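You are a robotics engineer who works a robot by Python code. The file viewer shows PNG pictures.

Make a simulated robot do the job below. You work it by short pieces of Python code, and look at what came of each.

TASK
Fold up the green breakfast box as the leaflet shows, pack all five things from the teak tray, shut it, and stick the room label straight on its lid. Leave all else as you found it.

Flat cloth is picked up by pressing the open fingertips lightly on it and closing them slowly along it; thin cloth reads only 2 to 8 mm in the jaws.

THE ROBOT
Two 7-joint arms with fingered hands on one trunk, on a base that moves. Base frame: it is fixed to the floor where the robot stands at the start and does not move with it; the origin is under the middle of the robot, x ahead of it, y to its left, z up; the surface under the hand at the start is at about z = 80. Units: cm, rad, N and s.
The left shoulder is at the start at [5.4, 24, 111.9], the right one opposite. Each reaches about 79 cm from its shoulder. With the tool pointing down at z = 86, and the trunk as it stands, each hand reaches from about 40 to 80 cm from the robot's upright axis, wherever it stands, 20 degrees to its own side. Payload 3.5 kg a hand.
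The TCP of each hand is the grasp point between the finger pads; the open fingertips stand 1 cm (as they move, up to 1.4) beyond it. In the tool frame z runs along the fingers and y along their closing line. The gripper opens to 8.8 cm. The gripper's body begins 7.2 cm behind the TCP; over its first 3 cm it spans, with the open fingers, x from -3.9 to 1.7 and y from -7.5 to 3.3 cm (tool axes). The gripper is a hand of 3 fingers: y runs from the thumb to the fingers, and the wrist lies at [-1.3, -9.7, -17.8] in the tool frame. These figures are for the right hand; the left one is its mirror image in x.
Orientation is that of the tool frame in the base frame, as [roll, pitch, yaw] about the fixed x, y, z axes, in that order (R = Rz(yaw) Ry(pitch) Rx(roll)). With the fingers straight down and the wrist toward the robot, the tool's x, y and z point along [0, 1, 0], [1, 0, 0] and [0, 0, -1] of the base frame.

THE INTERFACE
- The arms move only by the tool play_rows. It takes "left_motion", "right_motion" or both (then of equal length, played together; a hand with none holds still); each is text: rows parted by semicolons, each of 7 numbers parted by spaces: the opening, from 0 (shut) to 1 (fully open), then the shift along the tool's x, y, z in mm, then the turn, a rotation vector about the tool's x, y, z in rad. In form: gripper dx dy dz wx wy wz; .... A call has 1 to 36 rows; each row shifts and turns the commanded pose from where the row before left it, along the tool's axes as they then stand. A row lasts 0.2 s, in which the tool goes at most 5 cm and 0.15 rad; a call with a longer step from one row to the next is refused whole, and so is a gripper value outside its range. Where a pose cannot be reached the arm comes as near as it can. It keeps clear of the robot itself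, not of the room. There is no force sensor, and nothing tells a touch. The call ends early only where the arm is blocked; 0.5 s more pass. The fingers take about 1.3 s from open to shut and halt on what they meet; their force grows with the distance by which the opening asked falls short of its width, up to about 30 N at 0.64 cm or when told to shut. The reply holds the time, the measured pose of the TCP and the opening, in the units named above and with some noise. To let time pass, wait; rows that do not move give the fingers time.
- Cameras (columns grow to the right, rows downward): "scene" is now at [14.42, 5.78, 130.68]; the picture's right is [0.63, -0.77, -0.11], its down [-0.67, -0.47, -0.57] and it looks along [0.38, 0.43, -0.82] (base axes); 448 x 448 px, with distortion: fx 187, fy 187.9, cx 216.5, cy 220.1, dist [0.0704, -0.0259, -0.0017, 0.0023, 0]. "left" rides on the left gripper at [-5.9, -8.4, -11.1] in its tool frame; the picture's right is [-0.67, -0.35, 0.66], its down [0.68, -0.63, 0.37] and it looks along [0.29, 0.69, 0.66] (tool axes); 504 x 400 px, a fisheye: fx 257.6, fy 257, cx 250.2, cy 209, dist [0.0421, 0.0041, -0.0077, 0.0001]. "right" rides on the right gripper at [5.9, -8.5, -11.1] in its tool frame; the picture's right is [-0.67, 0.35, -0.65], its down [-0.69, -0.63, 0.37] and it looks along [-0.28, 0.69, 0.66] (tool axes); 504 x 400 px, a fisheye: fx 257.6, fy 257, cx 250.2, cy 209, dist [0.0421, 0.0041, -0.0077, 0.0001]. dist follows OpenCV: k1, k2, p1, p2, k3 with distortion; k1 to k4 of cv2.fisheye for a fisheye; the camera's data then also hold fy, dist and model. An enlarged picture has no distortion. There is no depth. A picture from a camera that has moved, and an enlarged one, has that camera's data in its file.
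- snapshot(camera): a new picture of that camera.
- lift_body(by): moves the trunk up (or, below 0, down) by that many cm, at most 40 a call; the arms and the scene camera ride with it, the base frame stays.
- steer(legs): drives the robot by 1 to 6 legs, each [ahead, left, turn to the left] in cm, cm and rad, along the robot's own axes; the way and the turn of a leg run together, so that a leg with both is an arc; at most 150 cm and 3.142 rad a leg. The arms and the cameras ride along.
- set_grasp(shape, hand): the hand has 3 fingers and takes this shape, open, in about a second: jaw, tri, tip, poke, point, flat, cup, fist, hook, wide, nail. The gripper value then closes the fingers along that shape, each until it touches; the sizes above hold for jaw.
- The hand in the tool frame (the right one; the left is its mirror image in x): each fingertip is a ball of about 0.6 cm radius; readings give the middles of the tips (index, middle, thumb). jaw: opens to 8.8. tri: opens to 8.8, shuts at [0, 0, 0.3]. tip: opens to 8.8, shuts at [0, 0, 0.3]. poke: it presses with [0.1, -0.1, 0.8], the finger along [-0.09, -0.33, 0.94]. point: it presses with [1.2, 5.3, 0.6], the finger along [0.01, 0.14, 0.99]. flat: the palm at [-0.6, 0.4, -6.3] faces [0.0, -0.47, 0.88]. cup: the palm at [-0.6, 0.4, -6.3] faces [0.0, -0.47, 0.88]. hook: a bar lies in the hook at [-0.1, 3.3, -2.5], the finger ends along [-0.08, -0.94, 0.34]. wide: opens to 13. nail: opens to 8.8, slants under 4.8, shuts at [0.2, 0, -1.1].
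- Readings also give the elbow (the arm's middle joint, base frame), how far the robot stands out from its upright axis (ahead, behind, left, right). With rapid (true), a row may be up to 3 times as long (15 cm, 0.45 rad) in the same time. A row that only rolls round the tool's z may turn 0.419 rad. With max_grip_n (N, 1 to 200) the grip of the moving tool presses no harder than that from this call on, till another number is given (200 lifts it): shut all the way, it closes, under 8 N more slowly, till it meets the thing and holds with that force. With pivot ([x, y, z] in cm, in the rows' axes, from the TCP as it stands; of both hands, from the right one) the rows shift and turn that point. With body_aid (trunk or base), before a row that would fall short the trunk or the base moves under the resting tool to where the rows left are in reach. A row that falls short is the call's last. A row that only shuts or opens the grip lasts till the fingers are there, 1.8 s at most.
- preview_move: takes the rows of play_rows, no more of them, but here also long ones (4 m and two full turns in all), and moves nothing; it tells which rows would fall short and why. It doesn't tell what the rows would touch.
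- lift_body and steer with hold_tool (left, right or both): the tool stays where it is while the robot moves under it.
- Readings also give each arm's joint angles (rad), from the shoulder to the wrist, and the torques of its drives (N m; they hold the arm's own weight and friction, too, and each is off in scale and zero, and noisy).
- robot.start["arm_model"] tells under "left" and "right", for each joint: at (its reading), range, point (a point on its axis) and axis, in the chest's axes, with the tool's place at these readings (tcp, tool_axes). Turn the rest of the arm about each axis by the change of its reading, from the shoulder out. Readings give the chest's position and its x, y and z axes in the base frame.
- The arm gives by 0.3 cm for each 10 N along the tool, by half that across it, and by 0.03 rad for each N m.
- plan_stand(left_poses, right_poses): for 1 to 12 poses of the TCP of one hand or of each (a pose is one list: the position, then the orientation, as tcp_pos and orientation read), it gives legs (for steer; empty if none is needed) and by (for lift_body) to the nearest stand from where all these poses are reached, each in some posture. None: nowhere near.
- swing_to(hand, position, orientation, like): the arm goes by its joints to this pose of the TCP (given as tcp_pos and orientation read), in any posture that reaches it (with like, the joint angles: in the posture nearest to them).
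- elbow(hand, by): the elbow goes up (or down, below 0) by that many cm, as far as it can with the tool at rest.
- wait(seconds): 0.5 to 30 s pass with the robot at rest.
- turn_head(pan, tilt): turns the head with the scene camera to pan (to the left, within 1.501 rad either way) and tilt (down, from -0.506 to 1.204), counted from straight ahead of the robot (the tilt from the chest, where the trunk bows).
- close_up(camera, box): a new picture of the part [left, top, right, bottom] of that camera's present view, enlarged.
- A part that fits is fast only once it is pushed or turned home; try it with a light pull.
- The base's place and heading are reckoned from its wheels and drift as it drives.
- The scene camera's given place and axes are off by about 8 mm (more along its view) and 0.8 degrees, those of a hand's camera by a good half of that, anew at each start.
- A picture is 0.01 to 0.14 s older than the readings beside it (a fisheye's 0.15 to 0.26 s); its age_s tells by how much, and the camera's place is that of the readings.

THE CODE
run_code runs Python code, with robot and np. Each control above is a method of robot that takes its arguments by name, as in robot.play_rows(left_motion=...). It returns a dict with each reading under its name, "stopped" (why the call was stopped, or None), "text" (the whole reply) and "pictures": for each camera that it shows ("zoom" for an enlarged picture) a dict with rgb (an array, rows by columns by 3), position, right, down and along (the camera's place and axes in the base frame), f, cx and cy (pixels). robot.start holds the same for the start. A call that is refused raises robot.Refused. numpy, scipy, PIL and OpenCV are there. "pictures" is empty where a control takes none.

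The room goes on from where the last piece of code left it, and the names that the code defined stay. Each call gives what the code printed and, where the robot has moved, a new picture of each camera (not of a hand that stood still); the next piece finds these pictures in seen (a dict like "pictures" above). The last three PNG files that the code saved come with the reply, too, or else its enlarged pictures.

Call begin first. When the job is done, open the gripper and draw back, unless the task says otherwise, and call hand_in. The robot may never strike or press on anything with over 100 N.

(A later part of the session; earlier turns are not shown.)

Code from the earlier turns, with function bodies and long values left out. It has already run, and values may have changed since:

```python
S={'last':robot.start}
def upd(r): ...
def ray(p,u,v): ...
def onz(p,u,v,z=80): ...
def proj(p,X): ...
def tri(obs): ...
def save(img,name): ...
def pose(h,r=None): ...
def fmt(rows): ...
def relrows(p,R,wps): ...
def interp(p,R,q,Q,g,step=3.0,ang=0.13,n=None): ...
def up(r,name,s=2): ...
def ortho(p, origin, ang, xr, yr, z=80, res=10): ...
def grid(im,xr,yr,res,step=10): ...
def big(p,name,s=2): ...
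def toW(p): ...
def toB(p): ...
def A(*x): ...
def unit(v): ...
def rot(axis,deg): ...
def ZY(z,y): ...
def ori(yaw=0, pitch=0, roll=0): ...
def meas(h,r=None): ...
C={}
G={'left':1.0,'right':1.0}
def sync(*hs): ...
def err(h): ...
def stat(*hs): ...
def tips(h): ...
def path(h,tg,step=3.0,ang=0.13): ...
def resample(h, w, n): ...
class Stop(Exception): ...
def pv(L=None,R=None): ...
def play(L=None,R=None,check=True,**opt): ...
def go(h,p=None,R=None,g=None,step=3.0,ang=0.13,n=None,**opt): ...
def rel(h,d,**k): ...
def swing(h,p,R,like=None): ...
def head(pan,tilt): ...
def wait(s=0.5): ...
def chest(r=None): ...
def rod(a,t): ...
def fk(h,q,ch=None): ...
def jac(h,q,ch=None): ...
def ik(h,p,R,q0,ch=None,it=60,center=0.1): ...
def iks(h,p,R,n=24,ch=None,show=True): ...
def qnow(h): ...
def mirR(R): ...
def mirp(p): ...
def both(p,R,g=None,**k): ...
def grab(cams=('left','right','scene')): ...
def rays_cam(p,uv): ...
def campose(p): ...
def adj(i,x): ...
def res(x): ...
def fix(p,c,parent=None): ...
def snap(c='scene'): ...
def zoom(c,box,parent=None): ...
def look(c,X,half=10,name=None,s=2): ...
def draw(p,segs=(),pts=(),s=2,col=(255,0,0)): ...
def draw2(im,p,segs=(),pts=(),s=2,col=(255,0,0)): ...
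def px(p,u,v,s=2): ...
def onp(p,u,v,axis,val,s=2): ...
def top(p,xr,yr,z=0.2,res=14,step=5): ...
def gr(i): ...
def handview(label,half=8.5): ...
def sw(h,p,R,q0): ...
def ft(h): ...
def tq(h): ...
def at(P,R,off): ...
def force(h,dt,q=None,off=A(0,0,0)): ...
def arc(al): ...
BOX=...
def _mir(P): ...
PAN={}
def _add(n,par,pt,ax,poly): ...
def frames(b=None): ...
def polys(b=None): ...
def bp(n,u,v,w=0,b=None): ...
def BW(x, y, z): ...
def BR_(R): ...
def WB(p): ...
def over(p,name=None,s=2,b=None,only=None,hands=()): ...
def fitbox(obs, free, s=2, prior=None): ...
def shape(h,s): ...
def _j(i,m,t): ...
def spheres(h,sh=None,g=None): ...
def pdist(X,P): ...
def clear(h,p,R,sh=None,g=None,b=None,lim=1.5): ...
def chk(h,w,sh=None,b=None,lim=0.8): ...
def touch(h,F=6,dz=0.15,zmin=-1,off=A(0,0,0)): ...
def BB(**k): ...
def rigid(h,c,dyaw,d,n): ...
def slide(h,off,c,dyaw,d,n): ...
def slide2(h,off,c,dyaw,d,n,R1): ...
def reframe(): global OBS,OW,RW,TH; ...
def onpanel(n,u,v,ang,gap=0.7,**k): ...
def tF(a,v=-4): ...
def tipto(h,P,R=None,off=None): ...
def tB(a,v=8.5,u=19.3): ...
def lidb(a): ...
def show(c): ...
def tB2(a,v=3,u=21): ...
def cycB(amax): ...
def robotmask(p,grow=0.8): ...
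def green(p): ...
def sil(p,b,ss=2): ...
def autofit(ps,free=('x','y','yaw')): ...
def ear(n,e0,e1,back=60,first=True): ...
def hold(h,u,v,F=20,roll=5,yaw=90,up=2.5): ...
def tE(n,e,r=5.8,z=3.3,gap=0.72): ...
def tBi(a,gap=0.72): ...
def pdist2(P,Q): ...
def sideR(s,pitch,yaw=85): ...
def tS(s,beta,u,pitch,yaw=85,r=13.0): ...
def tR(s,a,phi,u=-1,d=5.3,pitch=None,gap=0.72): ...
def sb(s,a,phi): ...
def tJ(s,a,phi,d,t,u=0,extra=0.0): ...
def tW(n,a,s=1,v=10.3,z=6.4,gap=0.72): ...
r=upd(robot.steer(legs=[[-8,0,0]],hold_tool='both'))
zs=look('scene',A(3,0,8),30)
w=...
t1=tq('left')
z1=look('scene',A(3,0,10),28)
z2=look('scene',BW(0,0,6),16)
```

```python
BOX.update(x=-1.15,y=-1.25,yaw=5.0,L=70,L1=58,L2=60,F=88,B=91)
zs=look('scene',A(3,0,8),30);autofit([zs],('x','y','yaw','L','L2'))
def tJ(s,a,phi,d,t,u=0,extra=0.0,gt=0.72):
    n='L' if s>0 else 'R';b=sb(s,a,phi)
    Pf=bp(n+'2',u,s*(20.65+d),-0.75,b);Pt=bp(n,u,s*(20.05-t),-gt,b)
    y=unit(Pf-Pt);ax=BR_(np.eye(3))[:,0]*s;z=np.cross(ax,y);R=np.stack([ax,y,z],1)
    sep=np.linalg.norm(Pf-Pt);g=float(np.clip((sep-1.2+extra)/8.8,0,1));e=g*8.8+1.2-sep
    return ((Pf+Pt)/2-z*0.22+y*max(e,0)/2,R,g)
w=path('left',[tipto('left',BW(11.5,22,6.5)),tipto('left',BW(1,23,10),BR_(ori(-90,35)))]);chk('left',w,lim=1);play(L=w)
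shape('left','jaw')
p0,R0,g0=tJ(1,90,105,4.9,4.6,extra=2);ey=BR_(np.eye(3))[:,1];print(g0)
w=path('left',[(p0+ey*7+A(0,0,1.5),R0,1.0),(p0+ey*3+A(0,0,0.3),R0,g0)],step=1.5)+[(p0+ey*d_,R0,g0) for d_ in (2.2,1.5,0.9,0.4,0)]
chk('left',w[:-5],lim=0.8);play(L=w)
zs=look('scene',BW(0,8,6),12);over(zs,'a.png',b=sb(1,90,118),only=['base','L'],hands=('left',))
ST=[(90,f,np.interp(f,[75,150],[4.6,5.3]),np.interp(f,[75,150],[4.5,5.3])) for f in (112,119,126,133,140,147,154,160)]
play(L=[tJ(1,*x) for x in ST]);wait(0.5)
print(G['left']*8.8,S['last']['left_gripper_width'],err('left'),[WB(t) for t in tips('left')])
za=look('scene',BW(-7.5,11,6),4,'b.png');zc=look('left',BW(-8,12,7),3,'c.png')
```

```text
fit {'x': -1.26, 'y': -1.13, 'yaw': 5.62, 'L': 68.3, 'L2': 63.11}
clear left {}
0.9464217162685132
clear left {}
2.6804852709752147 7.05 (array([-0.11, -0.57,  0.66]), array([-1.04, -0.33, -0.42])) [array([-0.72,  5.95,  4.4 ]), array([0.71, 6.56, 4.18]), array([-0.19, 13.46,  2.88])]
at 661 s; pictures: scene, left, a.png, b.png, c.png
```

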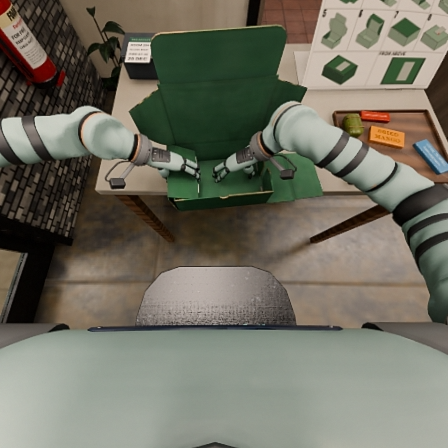

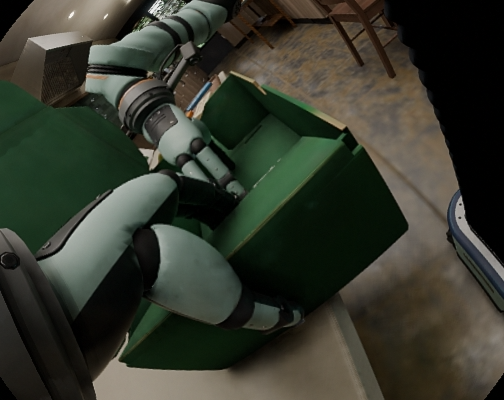

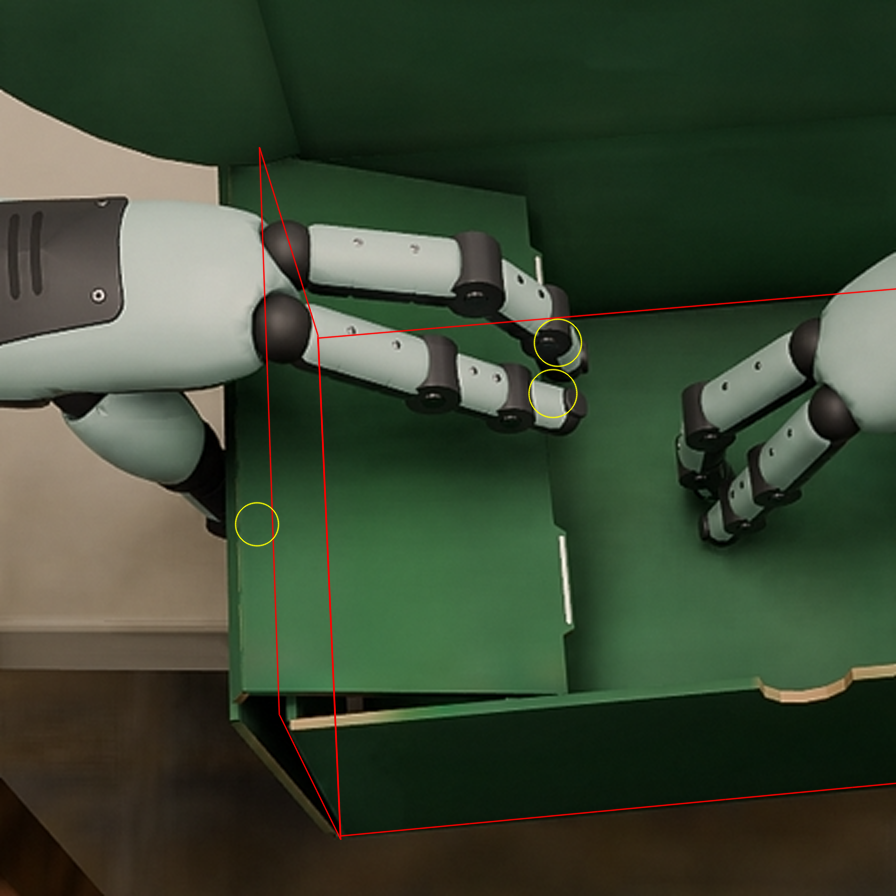

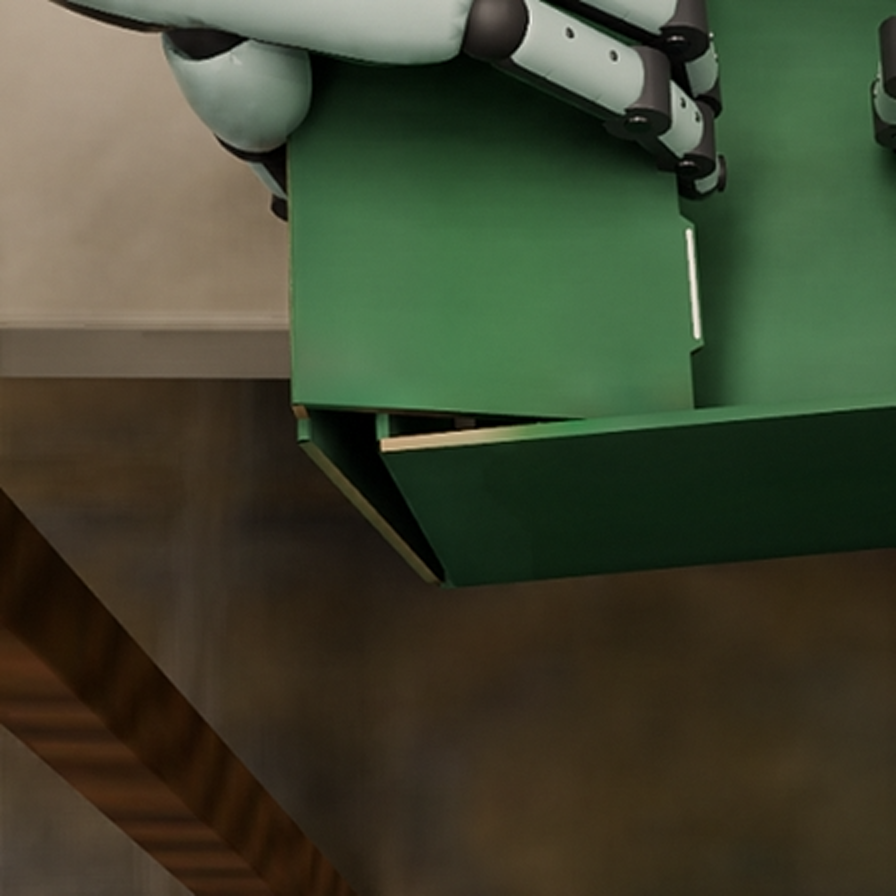

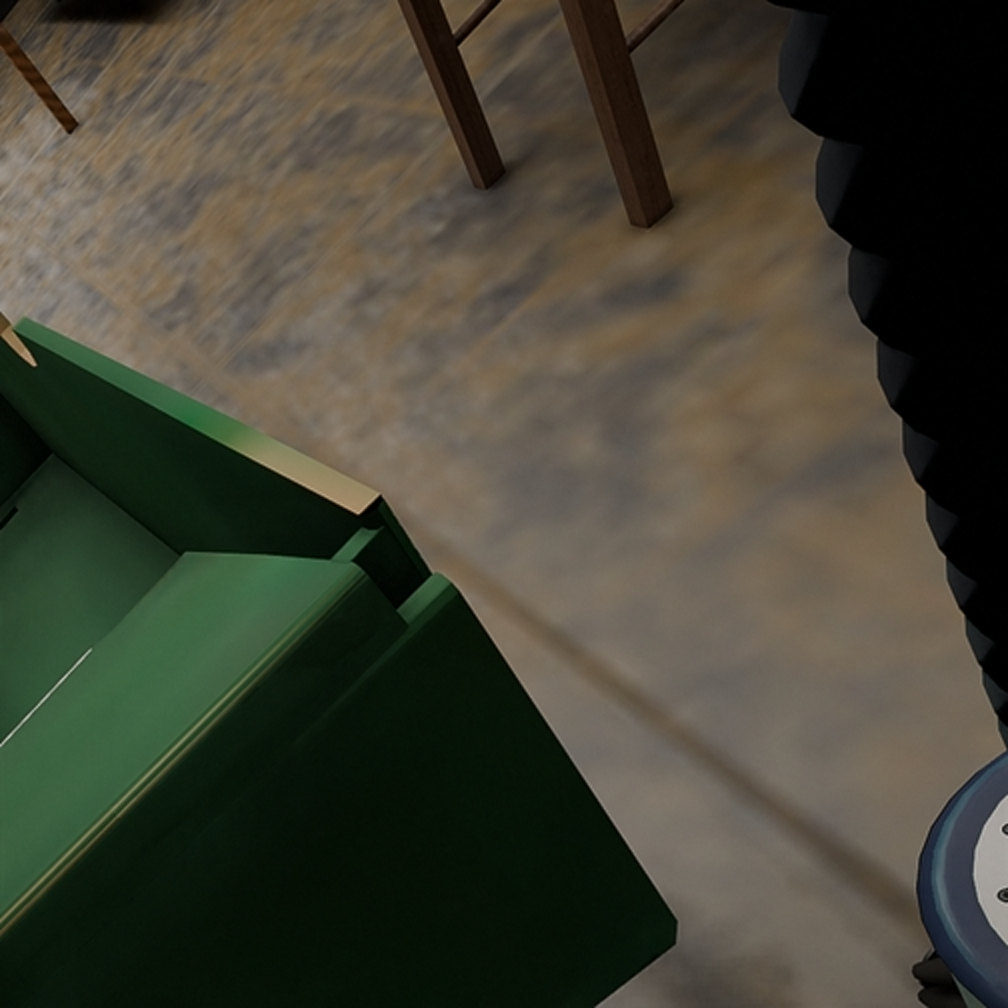

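```python
play(L=[tJ(1,90,f,5.0,4.8,extra=e) for f,e in ((150,3.5),(140,3.2),(130,3.0),(120,2.6),(110,2.2))],check=False);wait(0.5)
print(S['last']['left_gripper_width'],err('left'),[WB(t) for t in tips('left')])
zb=look('scene',BW(7.5,12,8),3,'a.png');zc=look('left',BW(7.5,13,8),3,'b.png');zd=look('right',BW(7.5,11,7),4,'c.png')
```

```text
7.98 (array([-0.19, -0.1 ,  0.16]), array([ 0.16,  0.13, -0.3 ])) [array([-0.8 ,  4.68,  8.44]), array([0.63, 4.64, 8.48]), array([-0.39, 13.13,  3.34])]
at 667 s; pictures: scene, left, a.png, b.png, c.png
```

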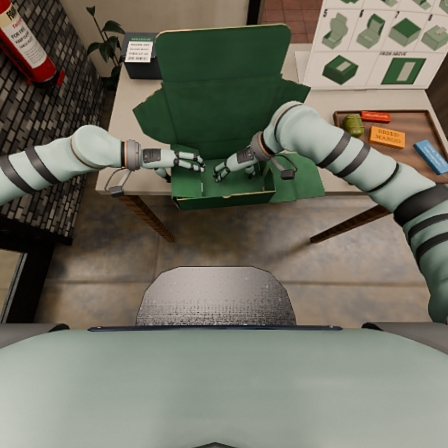

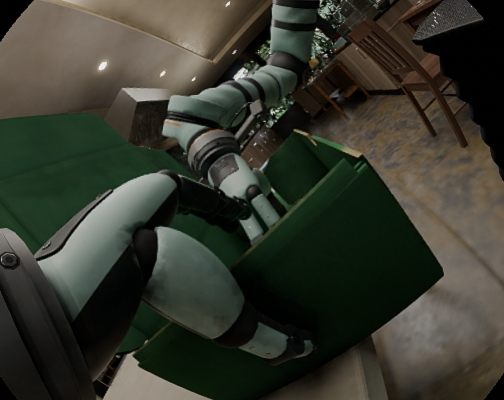

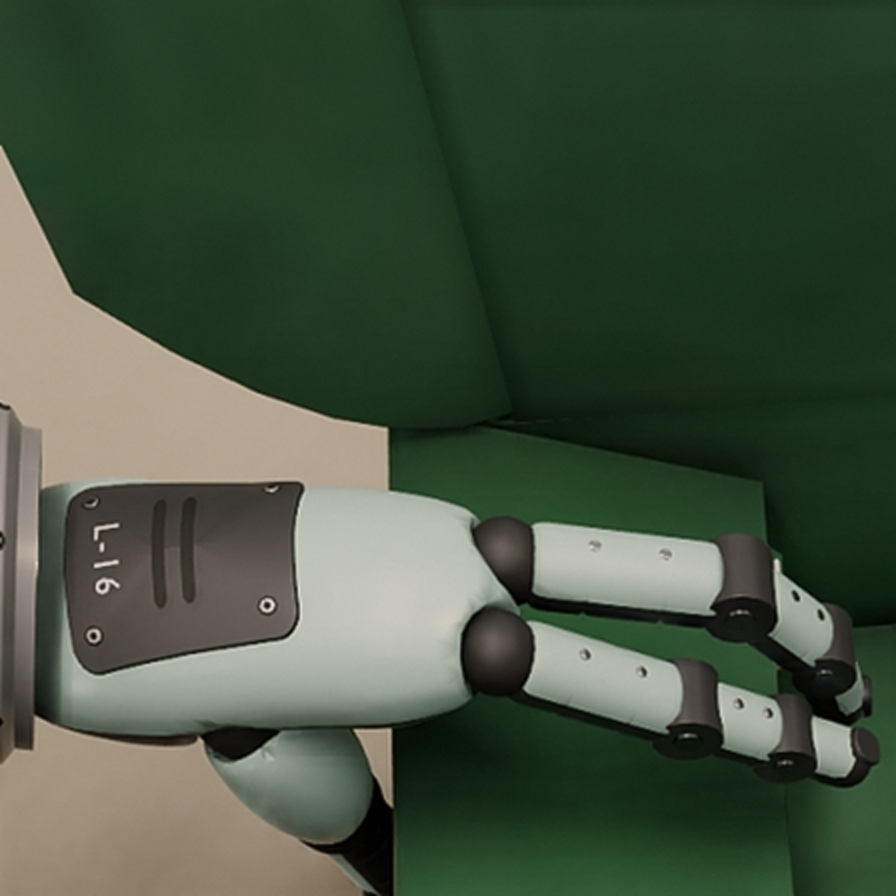

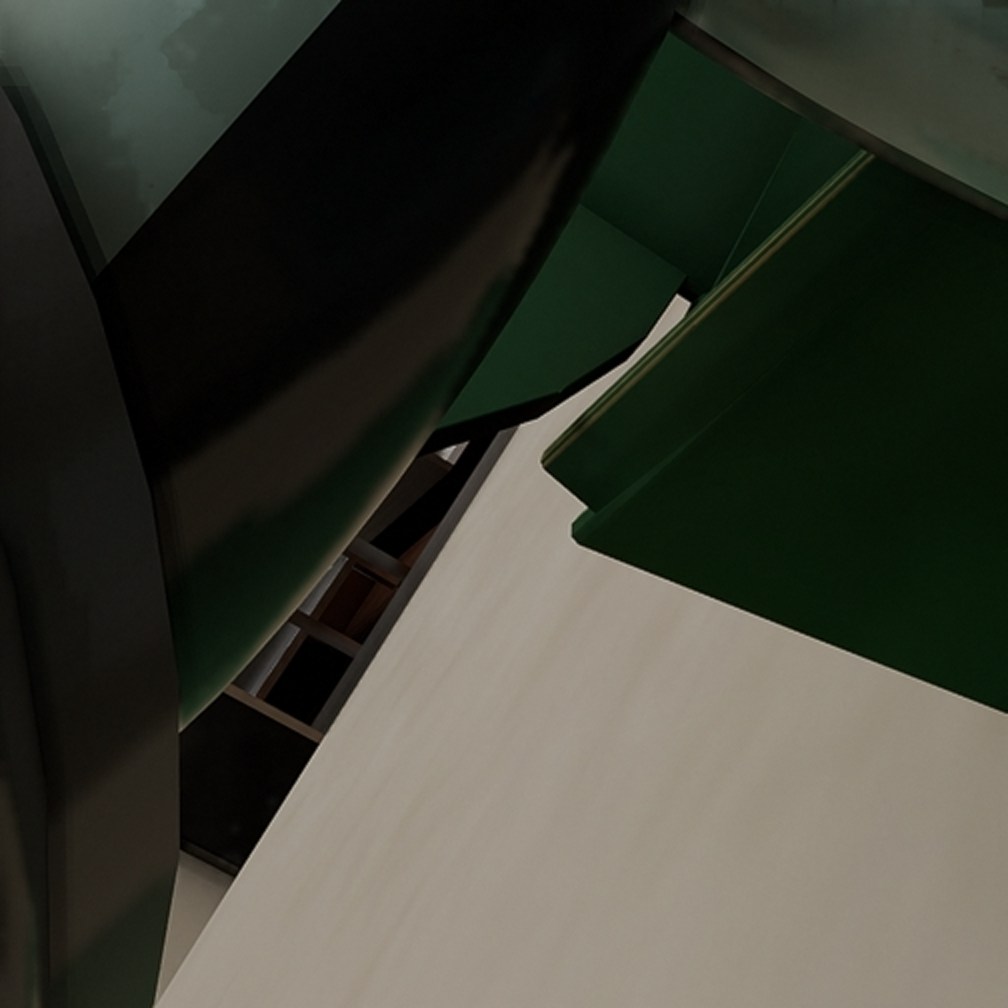

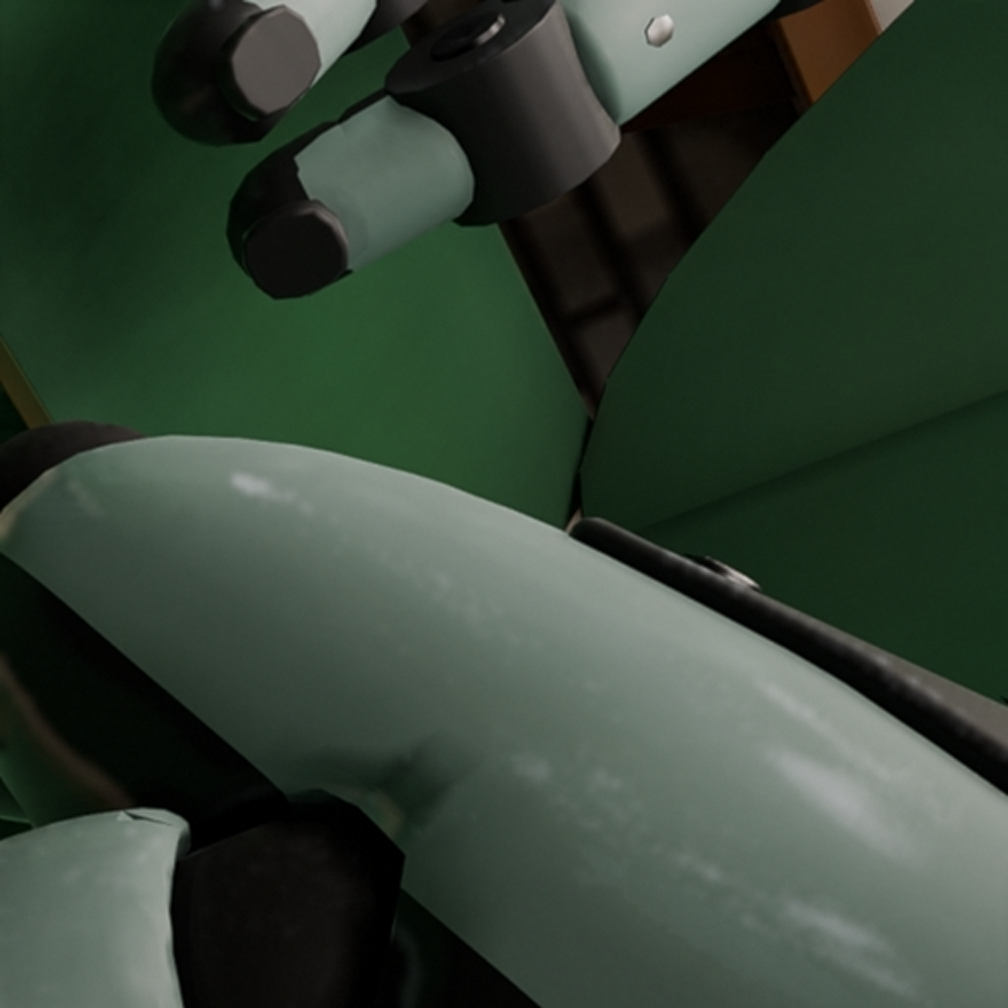

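```python
p,R=C['left']
go('left',p+ey*1.3,R,g=1.0,n=3);go('left',p+ey*1.5+A(0,0,2.8),R,n=3);wait(0.5)
t1=tq('left');print(WB(tips('left')[2]))
for k in range(9):
    rel('left',-ey*0.25,check=False);f=force('left',tq('left')-t1);print(WB(tips('left')[2]),f,err('left')[0])
    if f[1]<-7: break
zb=look('scene',BW(0,12,6),10,'a.png');zc=look('left',BW(7.5,13,8),3,'b.png');zd=look('left',BW(-8,12,7),3,'c.png')
```

```text
[-0.1  14.49  6.04]
[-0.19 14.16  6.05] [ 0.27 -0.1   0.17] [-0.2  -0.16  0.07]
[-0.35 14.04  6.17] [-0.48  0.14  0.59] [-0.38 -0.04  0.19]
[-0.14 13.82  6.2 ] [ 0.87 -2.25 -0.36] [-0.17  0.    0.22]
[-0.3  13.7   6.14] [ 0.18 -0.97  0.32] [-0.29  0.03  0.17]
[-0.27 13.13  6.26] [ 0.1  -1.31  1.97] [-0.11 -0.11  0.22]
[-0.26 13.11  6.2 ] [ 1.09 -3.68  0.21] [-0.14  0.07  0.16]
[-0.2  13.19  6.26] [ 1.73 -6.1   0.07] [-0.18  0.3   0.16]
[-0.08 13.02  6.26] [ 1.53 -7.21 -0.21] [-0.14  0.35  0.14]
at 680 s; pictures: scene, left, a.png, b.png, c.png
```

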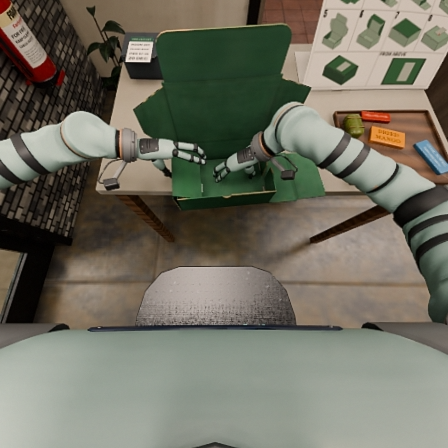

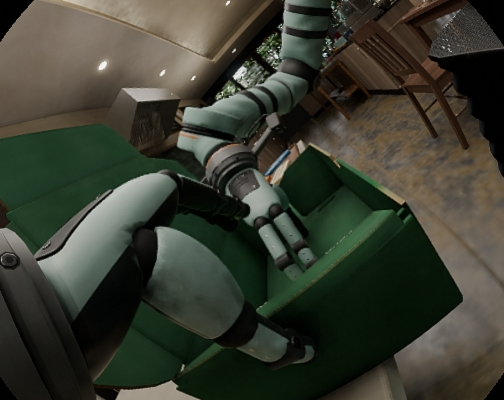

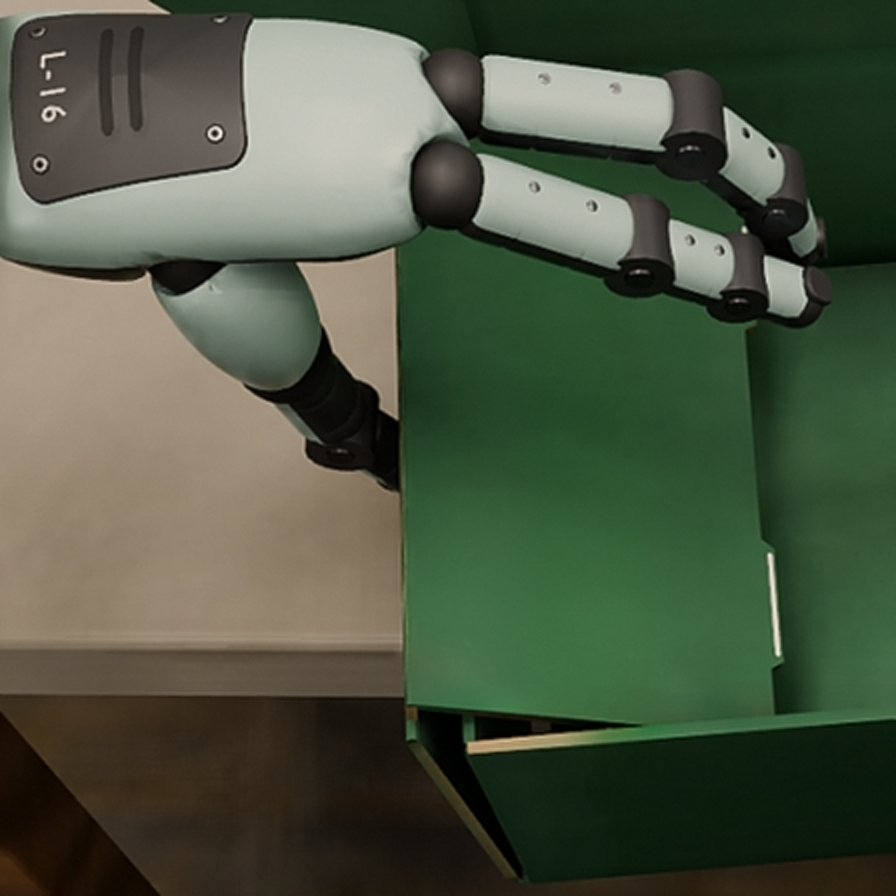

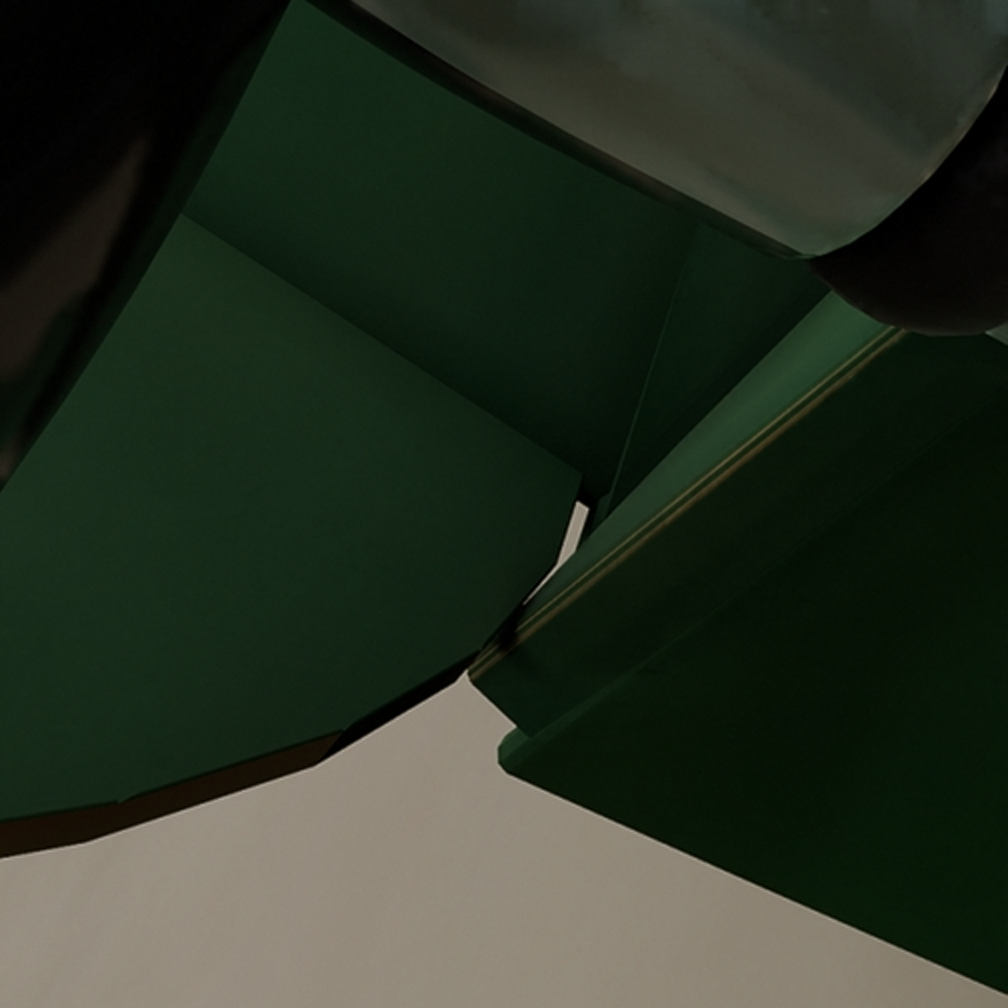

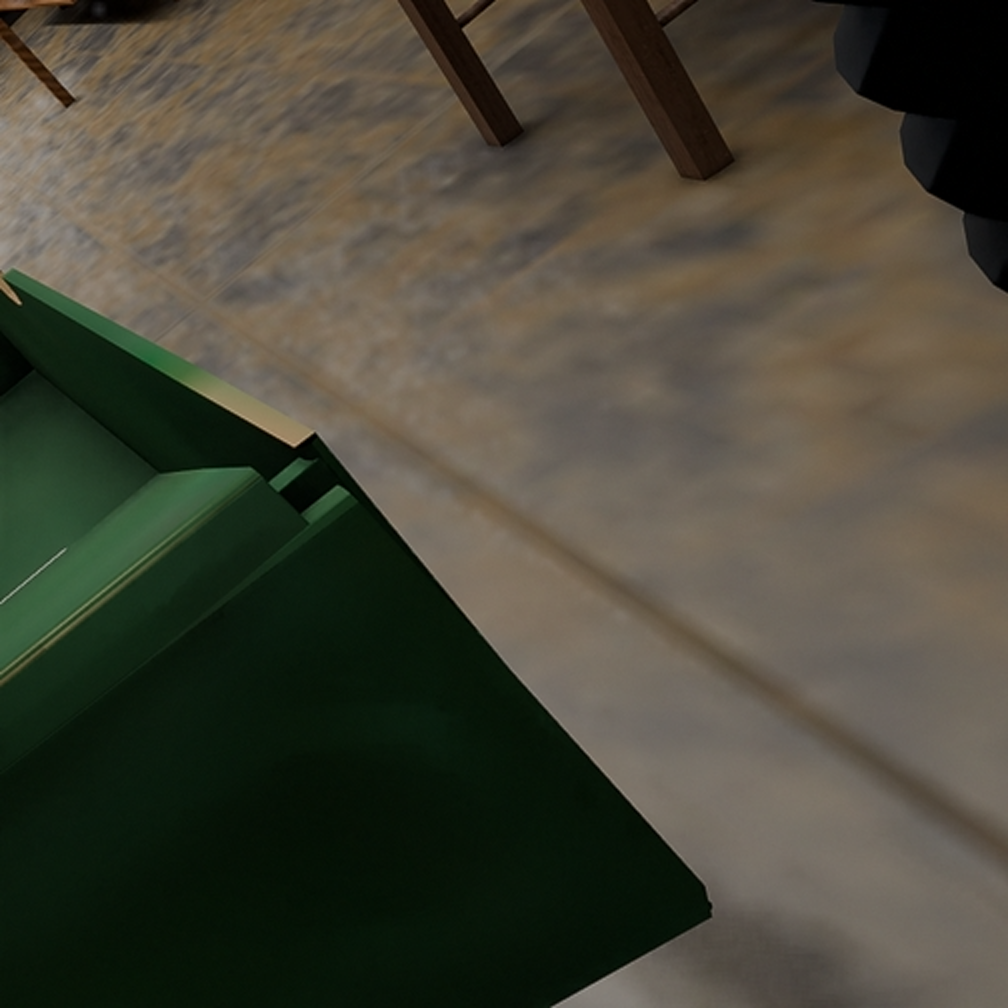

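```python
import inspect
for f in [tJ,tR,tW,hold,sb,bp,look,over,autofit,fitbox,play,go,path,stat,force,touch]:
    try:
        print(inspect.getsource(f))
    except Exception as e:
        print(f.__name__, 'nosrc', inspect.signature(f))
print(BOX)
stat()
```

```text
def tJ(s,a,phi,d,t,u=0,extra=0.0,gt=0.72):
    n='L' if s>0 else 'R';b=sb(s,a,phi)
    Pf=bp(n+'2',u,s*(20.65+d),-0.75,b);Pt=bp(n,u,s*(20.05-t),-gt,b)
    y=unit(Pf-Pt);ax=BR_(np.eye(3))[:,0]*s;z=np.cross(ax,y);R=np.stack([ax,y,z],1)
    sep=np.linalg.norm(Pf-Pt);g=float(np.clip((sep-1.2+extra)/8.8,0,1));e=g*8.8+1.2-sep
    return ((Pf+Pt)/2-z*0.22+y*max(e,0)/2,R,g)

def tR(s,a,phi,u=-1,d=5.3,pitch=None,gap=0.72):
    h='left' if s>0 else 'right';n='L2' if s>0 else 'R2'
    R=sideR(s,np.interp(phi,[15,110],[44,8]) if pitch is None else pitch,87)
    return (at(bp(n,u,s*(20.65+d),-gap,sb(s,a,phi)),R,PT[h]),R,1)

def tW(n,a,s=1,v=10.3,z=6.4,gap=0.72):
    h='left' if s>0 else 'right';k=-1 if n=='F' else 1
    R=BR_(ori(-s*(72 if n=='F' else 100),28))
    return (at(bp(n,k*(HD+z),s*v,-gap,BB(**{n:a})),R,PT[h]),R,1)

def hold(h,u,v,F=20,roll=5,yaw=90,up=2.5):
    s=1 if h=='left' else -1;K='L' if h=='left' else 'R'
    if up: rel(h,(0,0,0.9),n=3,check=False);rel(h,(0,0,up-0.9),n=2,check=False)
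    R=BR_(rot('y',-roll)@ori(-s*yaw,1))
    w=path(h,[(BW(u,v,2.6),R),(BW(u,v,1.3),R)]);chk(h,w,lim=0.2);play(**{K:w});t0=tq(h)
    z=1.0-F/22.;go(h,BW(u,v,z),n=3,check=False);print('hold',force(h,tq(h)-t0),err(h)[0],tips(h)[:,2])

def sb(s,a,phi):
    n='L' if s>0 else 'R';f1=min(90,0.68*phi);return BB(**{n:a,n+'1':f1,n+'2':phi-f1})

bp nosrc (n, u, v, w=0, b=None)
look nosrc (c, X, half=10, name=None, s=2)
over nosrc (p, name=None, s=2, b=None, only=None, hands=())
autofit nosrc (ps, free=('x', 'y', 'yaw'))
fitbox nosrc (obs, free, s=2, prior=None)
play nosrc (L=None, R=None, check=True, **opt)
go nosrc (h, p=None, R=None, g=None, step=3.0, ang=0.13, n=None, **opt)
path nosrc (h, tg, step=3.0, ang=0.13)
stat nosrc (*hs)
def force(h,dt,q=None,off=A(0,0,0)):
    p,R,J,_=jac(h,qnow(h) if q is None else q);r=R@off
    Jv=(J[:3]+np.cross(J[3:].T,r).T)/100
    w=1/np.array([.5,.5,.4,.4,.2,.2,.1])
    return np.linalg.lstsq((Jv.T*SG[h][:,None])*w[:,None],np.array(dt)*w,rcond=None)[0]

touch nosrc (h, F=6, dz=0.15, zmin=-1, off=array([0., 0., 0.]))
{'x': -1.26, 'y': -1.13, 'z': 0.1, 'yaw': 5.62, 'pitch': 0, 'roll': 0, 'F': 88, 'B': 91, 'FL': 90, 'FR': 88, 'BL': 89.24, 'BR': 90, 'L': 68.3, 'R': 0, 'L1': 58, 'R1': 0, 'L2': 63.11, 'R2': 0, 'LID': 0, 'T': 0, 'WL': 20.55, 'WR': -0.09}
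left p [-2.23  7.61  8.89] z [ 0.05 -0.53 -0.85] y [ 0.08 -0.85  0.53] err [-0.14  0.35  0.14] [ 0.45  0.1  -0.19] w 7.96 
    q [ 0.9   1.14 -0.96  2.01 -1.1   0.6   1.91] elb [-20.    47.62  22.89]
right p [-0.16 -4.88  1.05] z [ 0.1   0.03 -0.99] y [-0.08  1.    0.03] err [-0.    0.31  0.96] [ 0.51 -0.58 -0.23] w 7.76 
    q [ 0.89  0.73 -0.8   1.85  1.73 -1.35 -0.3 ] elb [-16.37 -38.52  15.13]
at 680 s; pictures: none, as the robot has not moved
```

```python
for c in ['scene','left','right']:
    p=look(c,BW(0,11,6),12,name=c+'_a')
```

```text
Traceback (most recent call last):
  File "code89", line 2, in <module>
    p=look(c,BW(0,11,6),12,name=c+'_a')
  File "code7", line 4, in big
    def big(p,name,s=2): save(cv2.resize(p['rgb'],None,fx=s,fy=s,interpolation=cv2.INTER_CUBIC),name)
                         ~~~~^^^^^^^^^^^^^^^^^^^^^^^^^^^^^^^^^^^^^^^^^^^^^^^^^^^^^^^^^^^^^^^^^^^^^^^^
  File "code2", line 38, in save
    Image.fromarray(np.ascontiguousarray(img).astype(np.uint8)).save(name)
    ~~~~~~~~~~~~~~~~~~~~~~~~~~~~~~~~~~~~~~~~~~~~~~~~~~~~~~~~~~~~~~~~^^^^^^
ValueError: unknown file extension:
at 683 s; pictures: 1019_zoom.png
```

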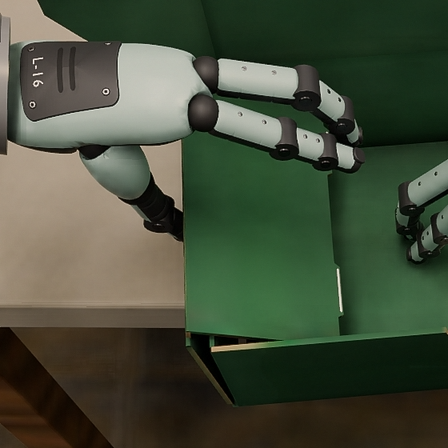

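```python
p=snap('scene');big(p,'s.png')
p=snap('left');big(p,'l.png')
p=snap('right');big(p,'r.png')
```

```text
at 686 s; pictures: s.png, l.png, r.png
```

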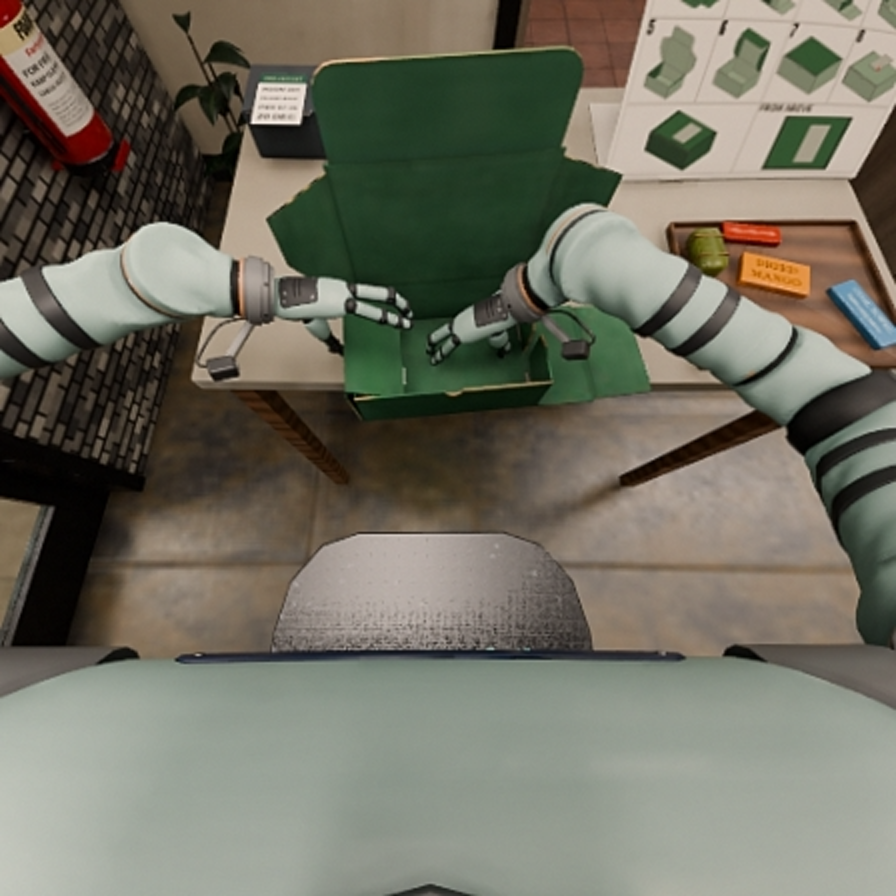

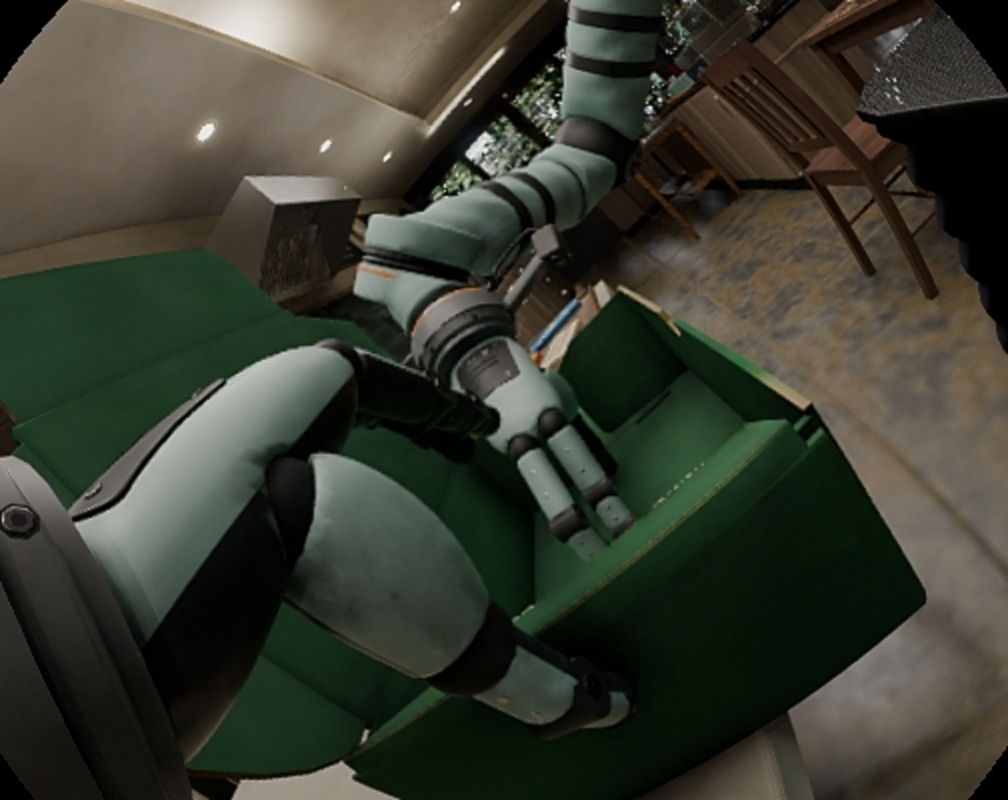

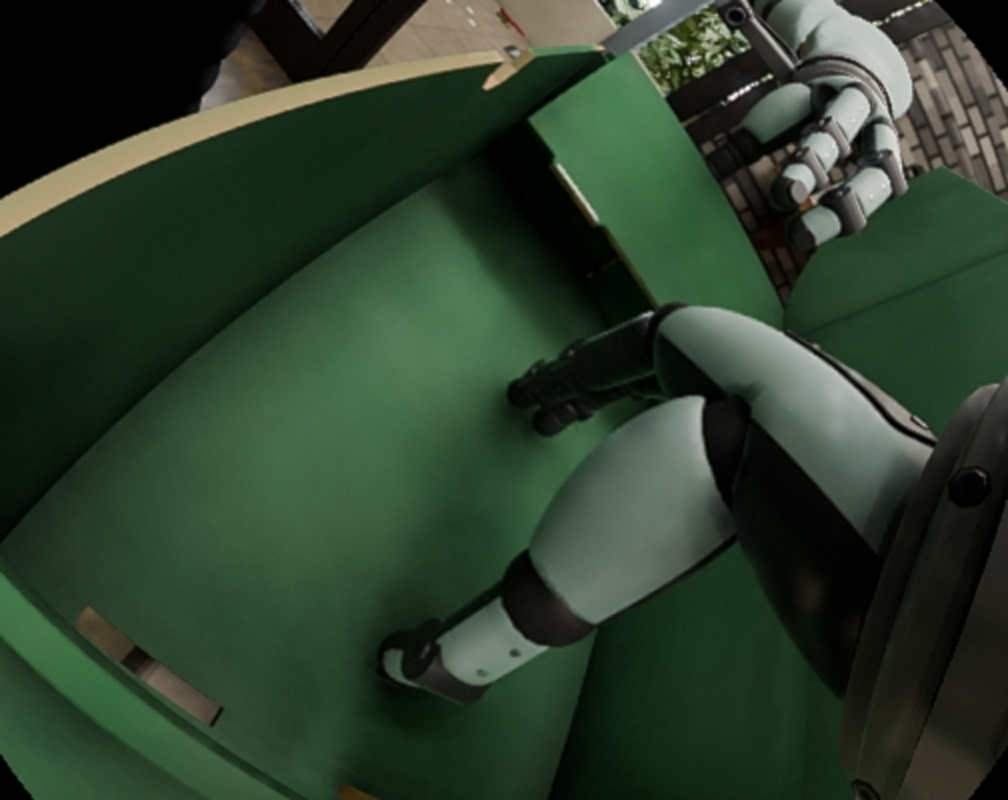

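```python
p=look('right',BW(7.5,12,8),3.5,name='r1.png')
p=look('left',BW(7.5,12,8),4,name='l1.png')
p=look('left',BW(-7.5,12,8),3.5,name='l2.png')
```

```text
at 690 s; pictures: r1.png, l1.png, l2.png
```

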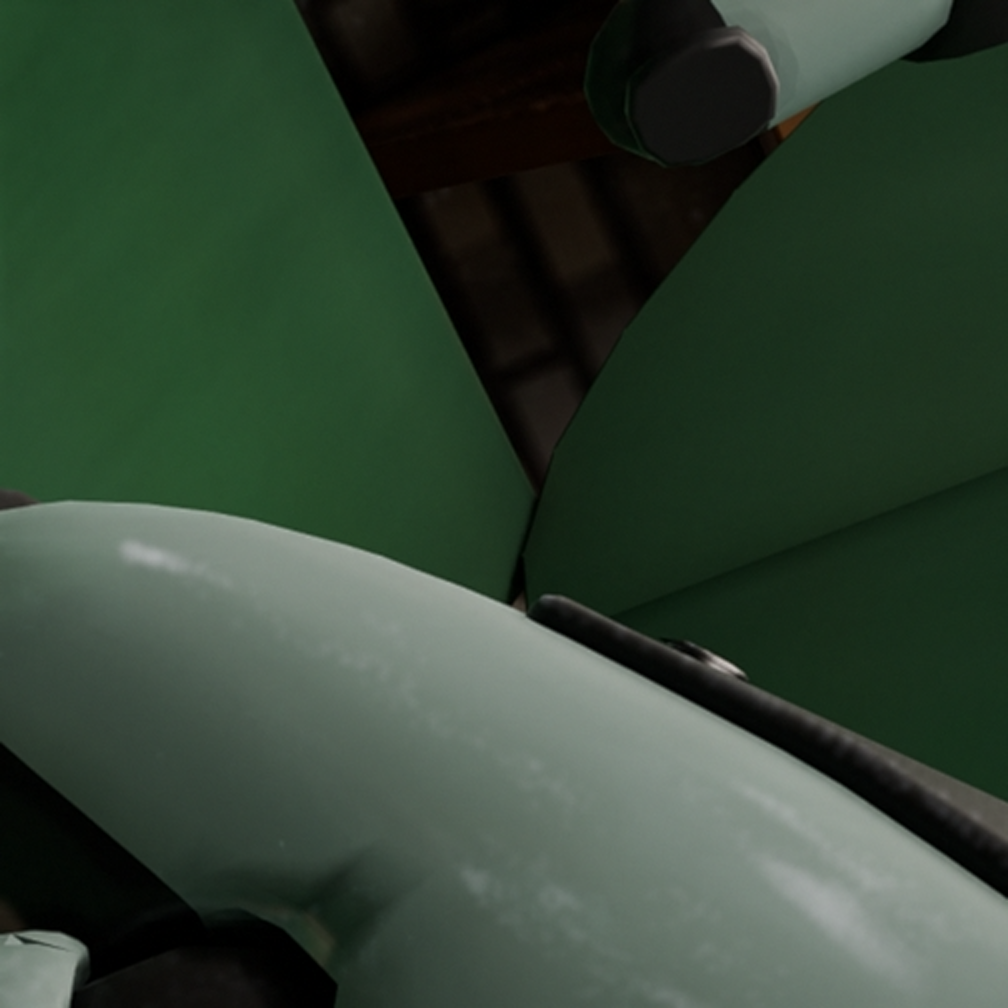

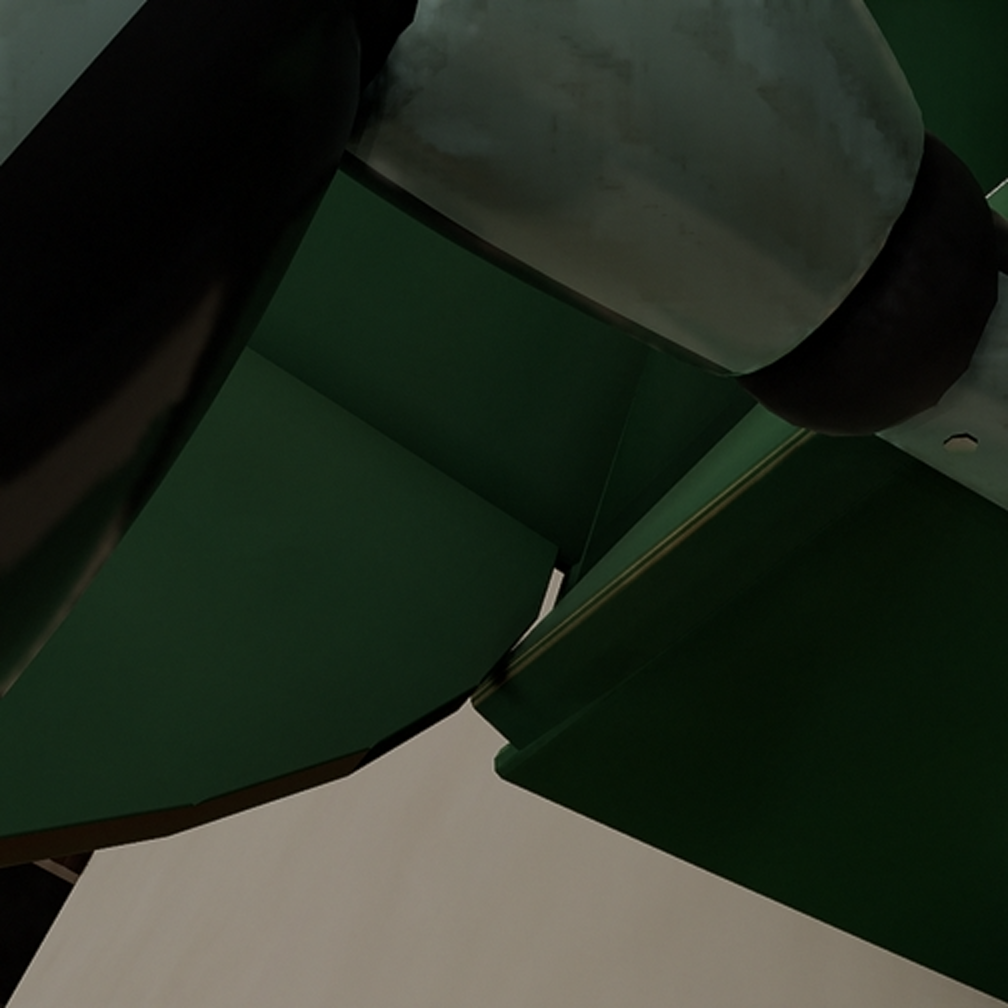

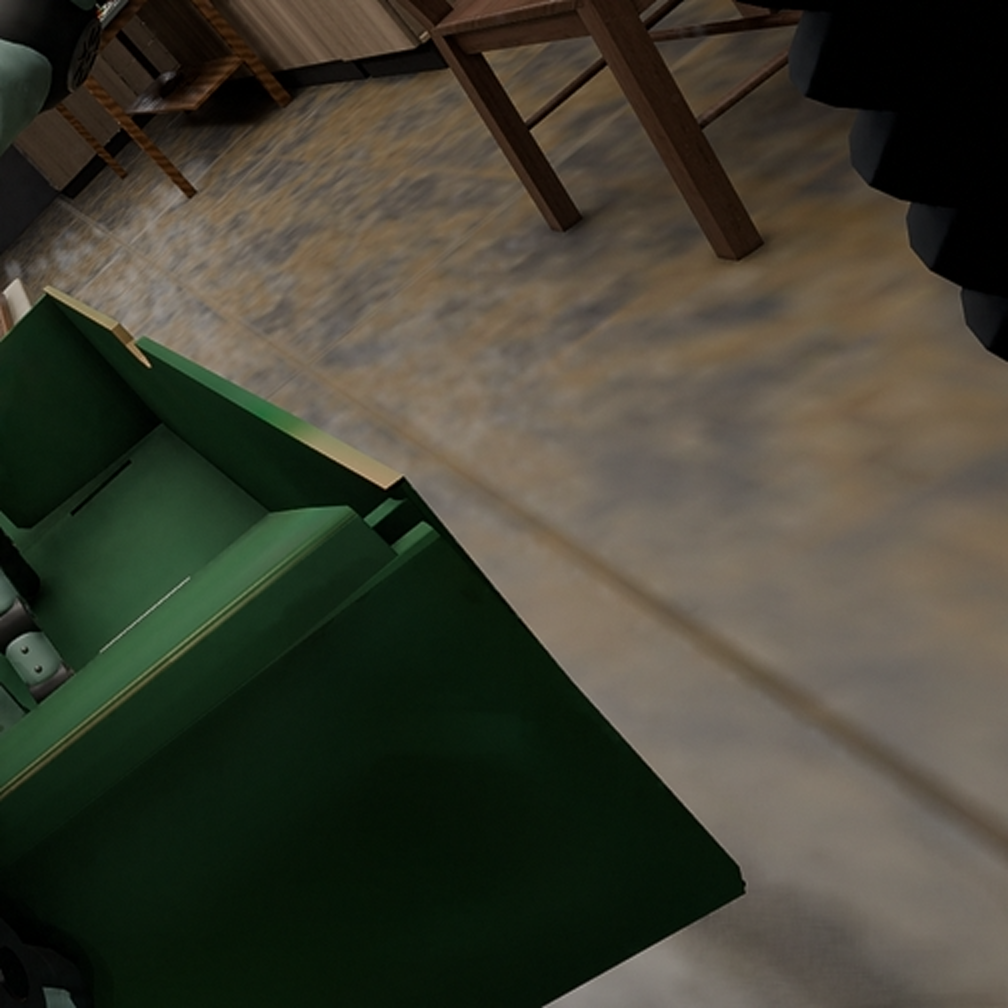

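```python
rel('left',ey*3.0+A(0,0,0.0),n=5,check=False)
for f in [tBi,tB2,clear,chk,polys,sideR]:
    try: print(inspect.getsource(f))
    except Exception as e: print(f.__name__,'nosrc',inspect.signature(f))
ps=[snap(c) for c in ['scene','left','right']]
for p,n in zip(ps,['s.png','l.png','r.png']): over(p,n)
for n in ['L','L1','L2','WL','BL','FL']:
    print(n,np.round(PAN[n],2) if 'PAN' in globals() else '')
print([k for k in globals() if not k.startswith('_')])
```

```text
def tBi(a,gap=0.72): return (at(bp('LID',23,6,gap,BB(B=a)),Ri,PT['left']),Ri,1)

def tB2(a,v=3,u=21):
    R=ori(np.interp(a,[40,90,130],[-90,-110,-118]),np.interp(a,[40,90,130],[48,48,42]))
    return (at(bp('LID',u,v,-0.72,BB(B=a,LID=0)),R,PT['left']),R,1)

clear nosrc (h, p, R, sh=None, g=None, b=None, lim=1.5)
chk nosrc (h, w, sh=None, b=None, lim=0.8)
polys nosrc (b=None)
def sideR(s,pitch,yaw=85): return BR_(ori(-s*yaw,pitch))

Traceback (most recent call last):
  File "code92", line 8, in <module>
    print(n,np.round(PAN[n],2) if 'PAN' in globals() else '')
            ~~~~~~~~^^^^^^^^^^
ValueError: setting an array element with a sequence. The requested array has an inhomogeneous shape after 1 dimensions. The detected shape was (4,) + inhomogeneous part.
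at 694 s; pictures: scene, left, s.png, l.png, r.png
```

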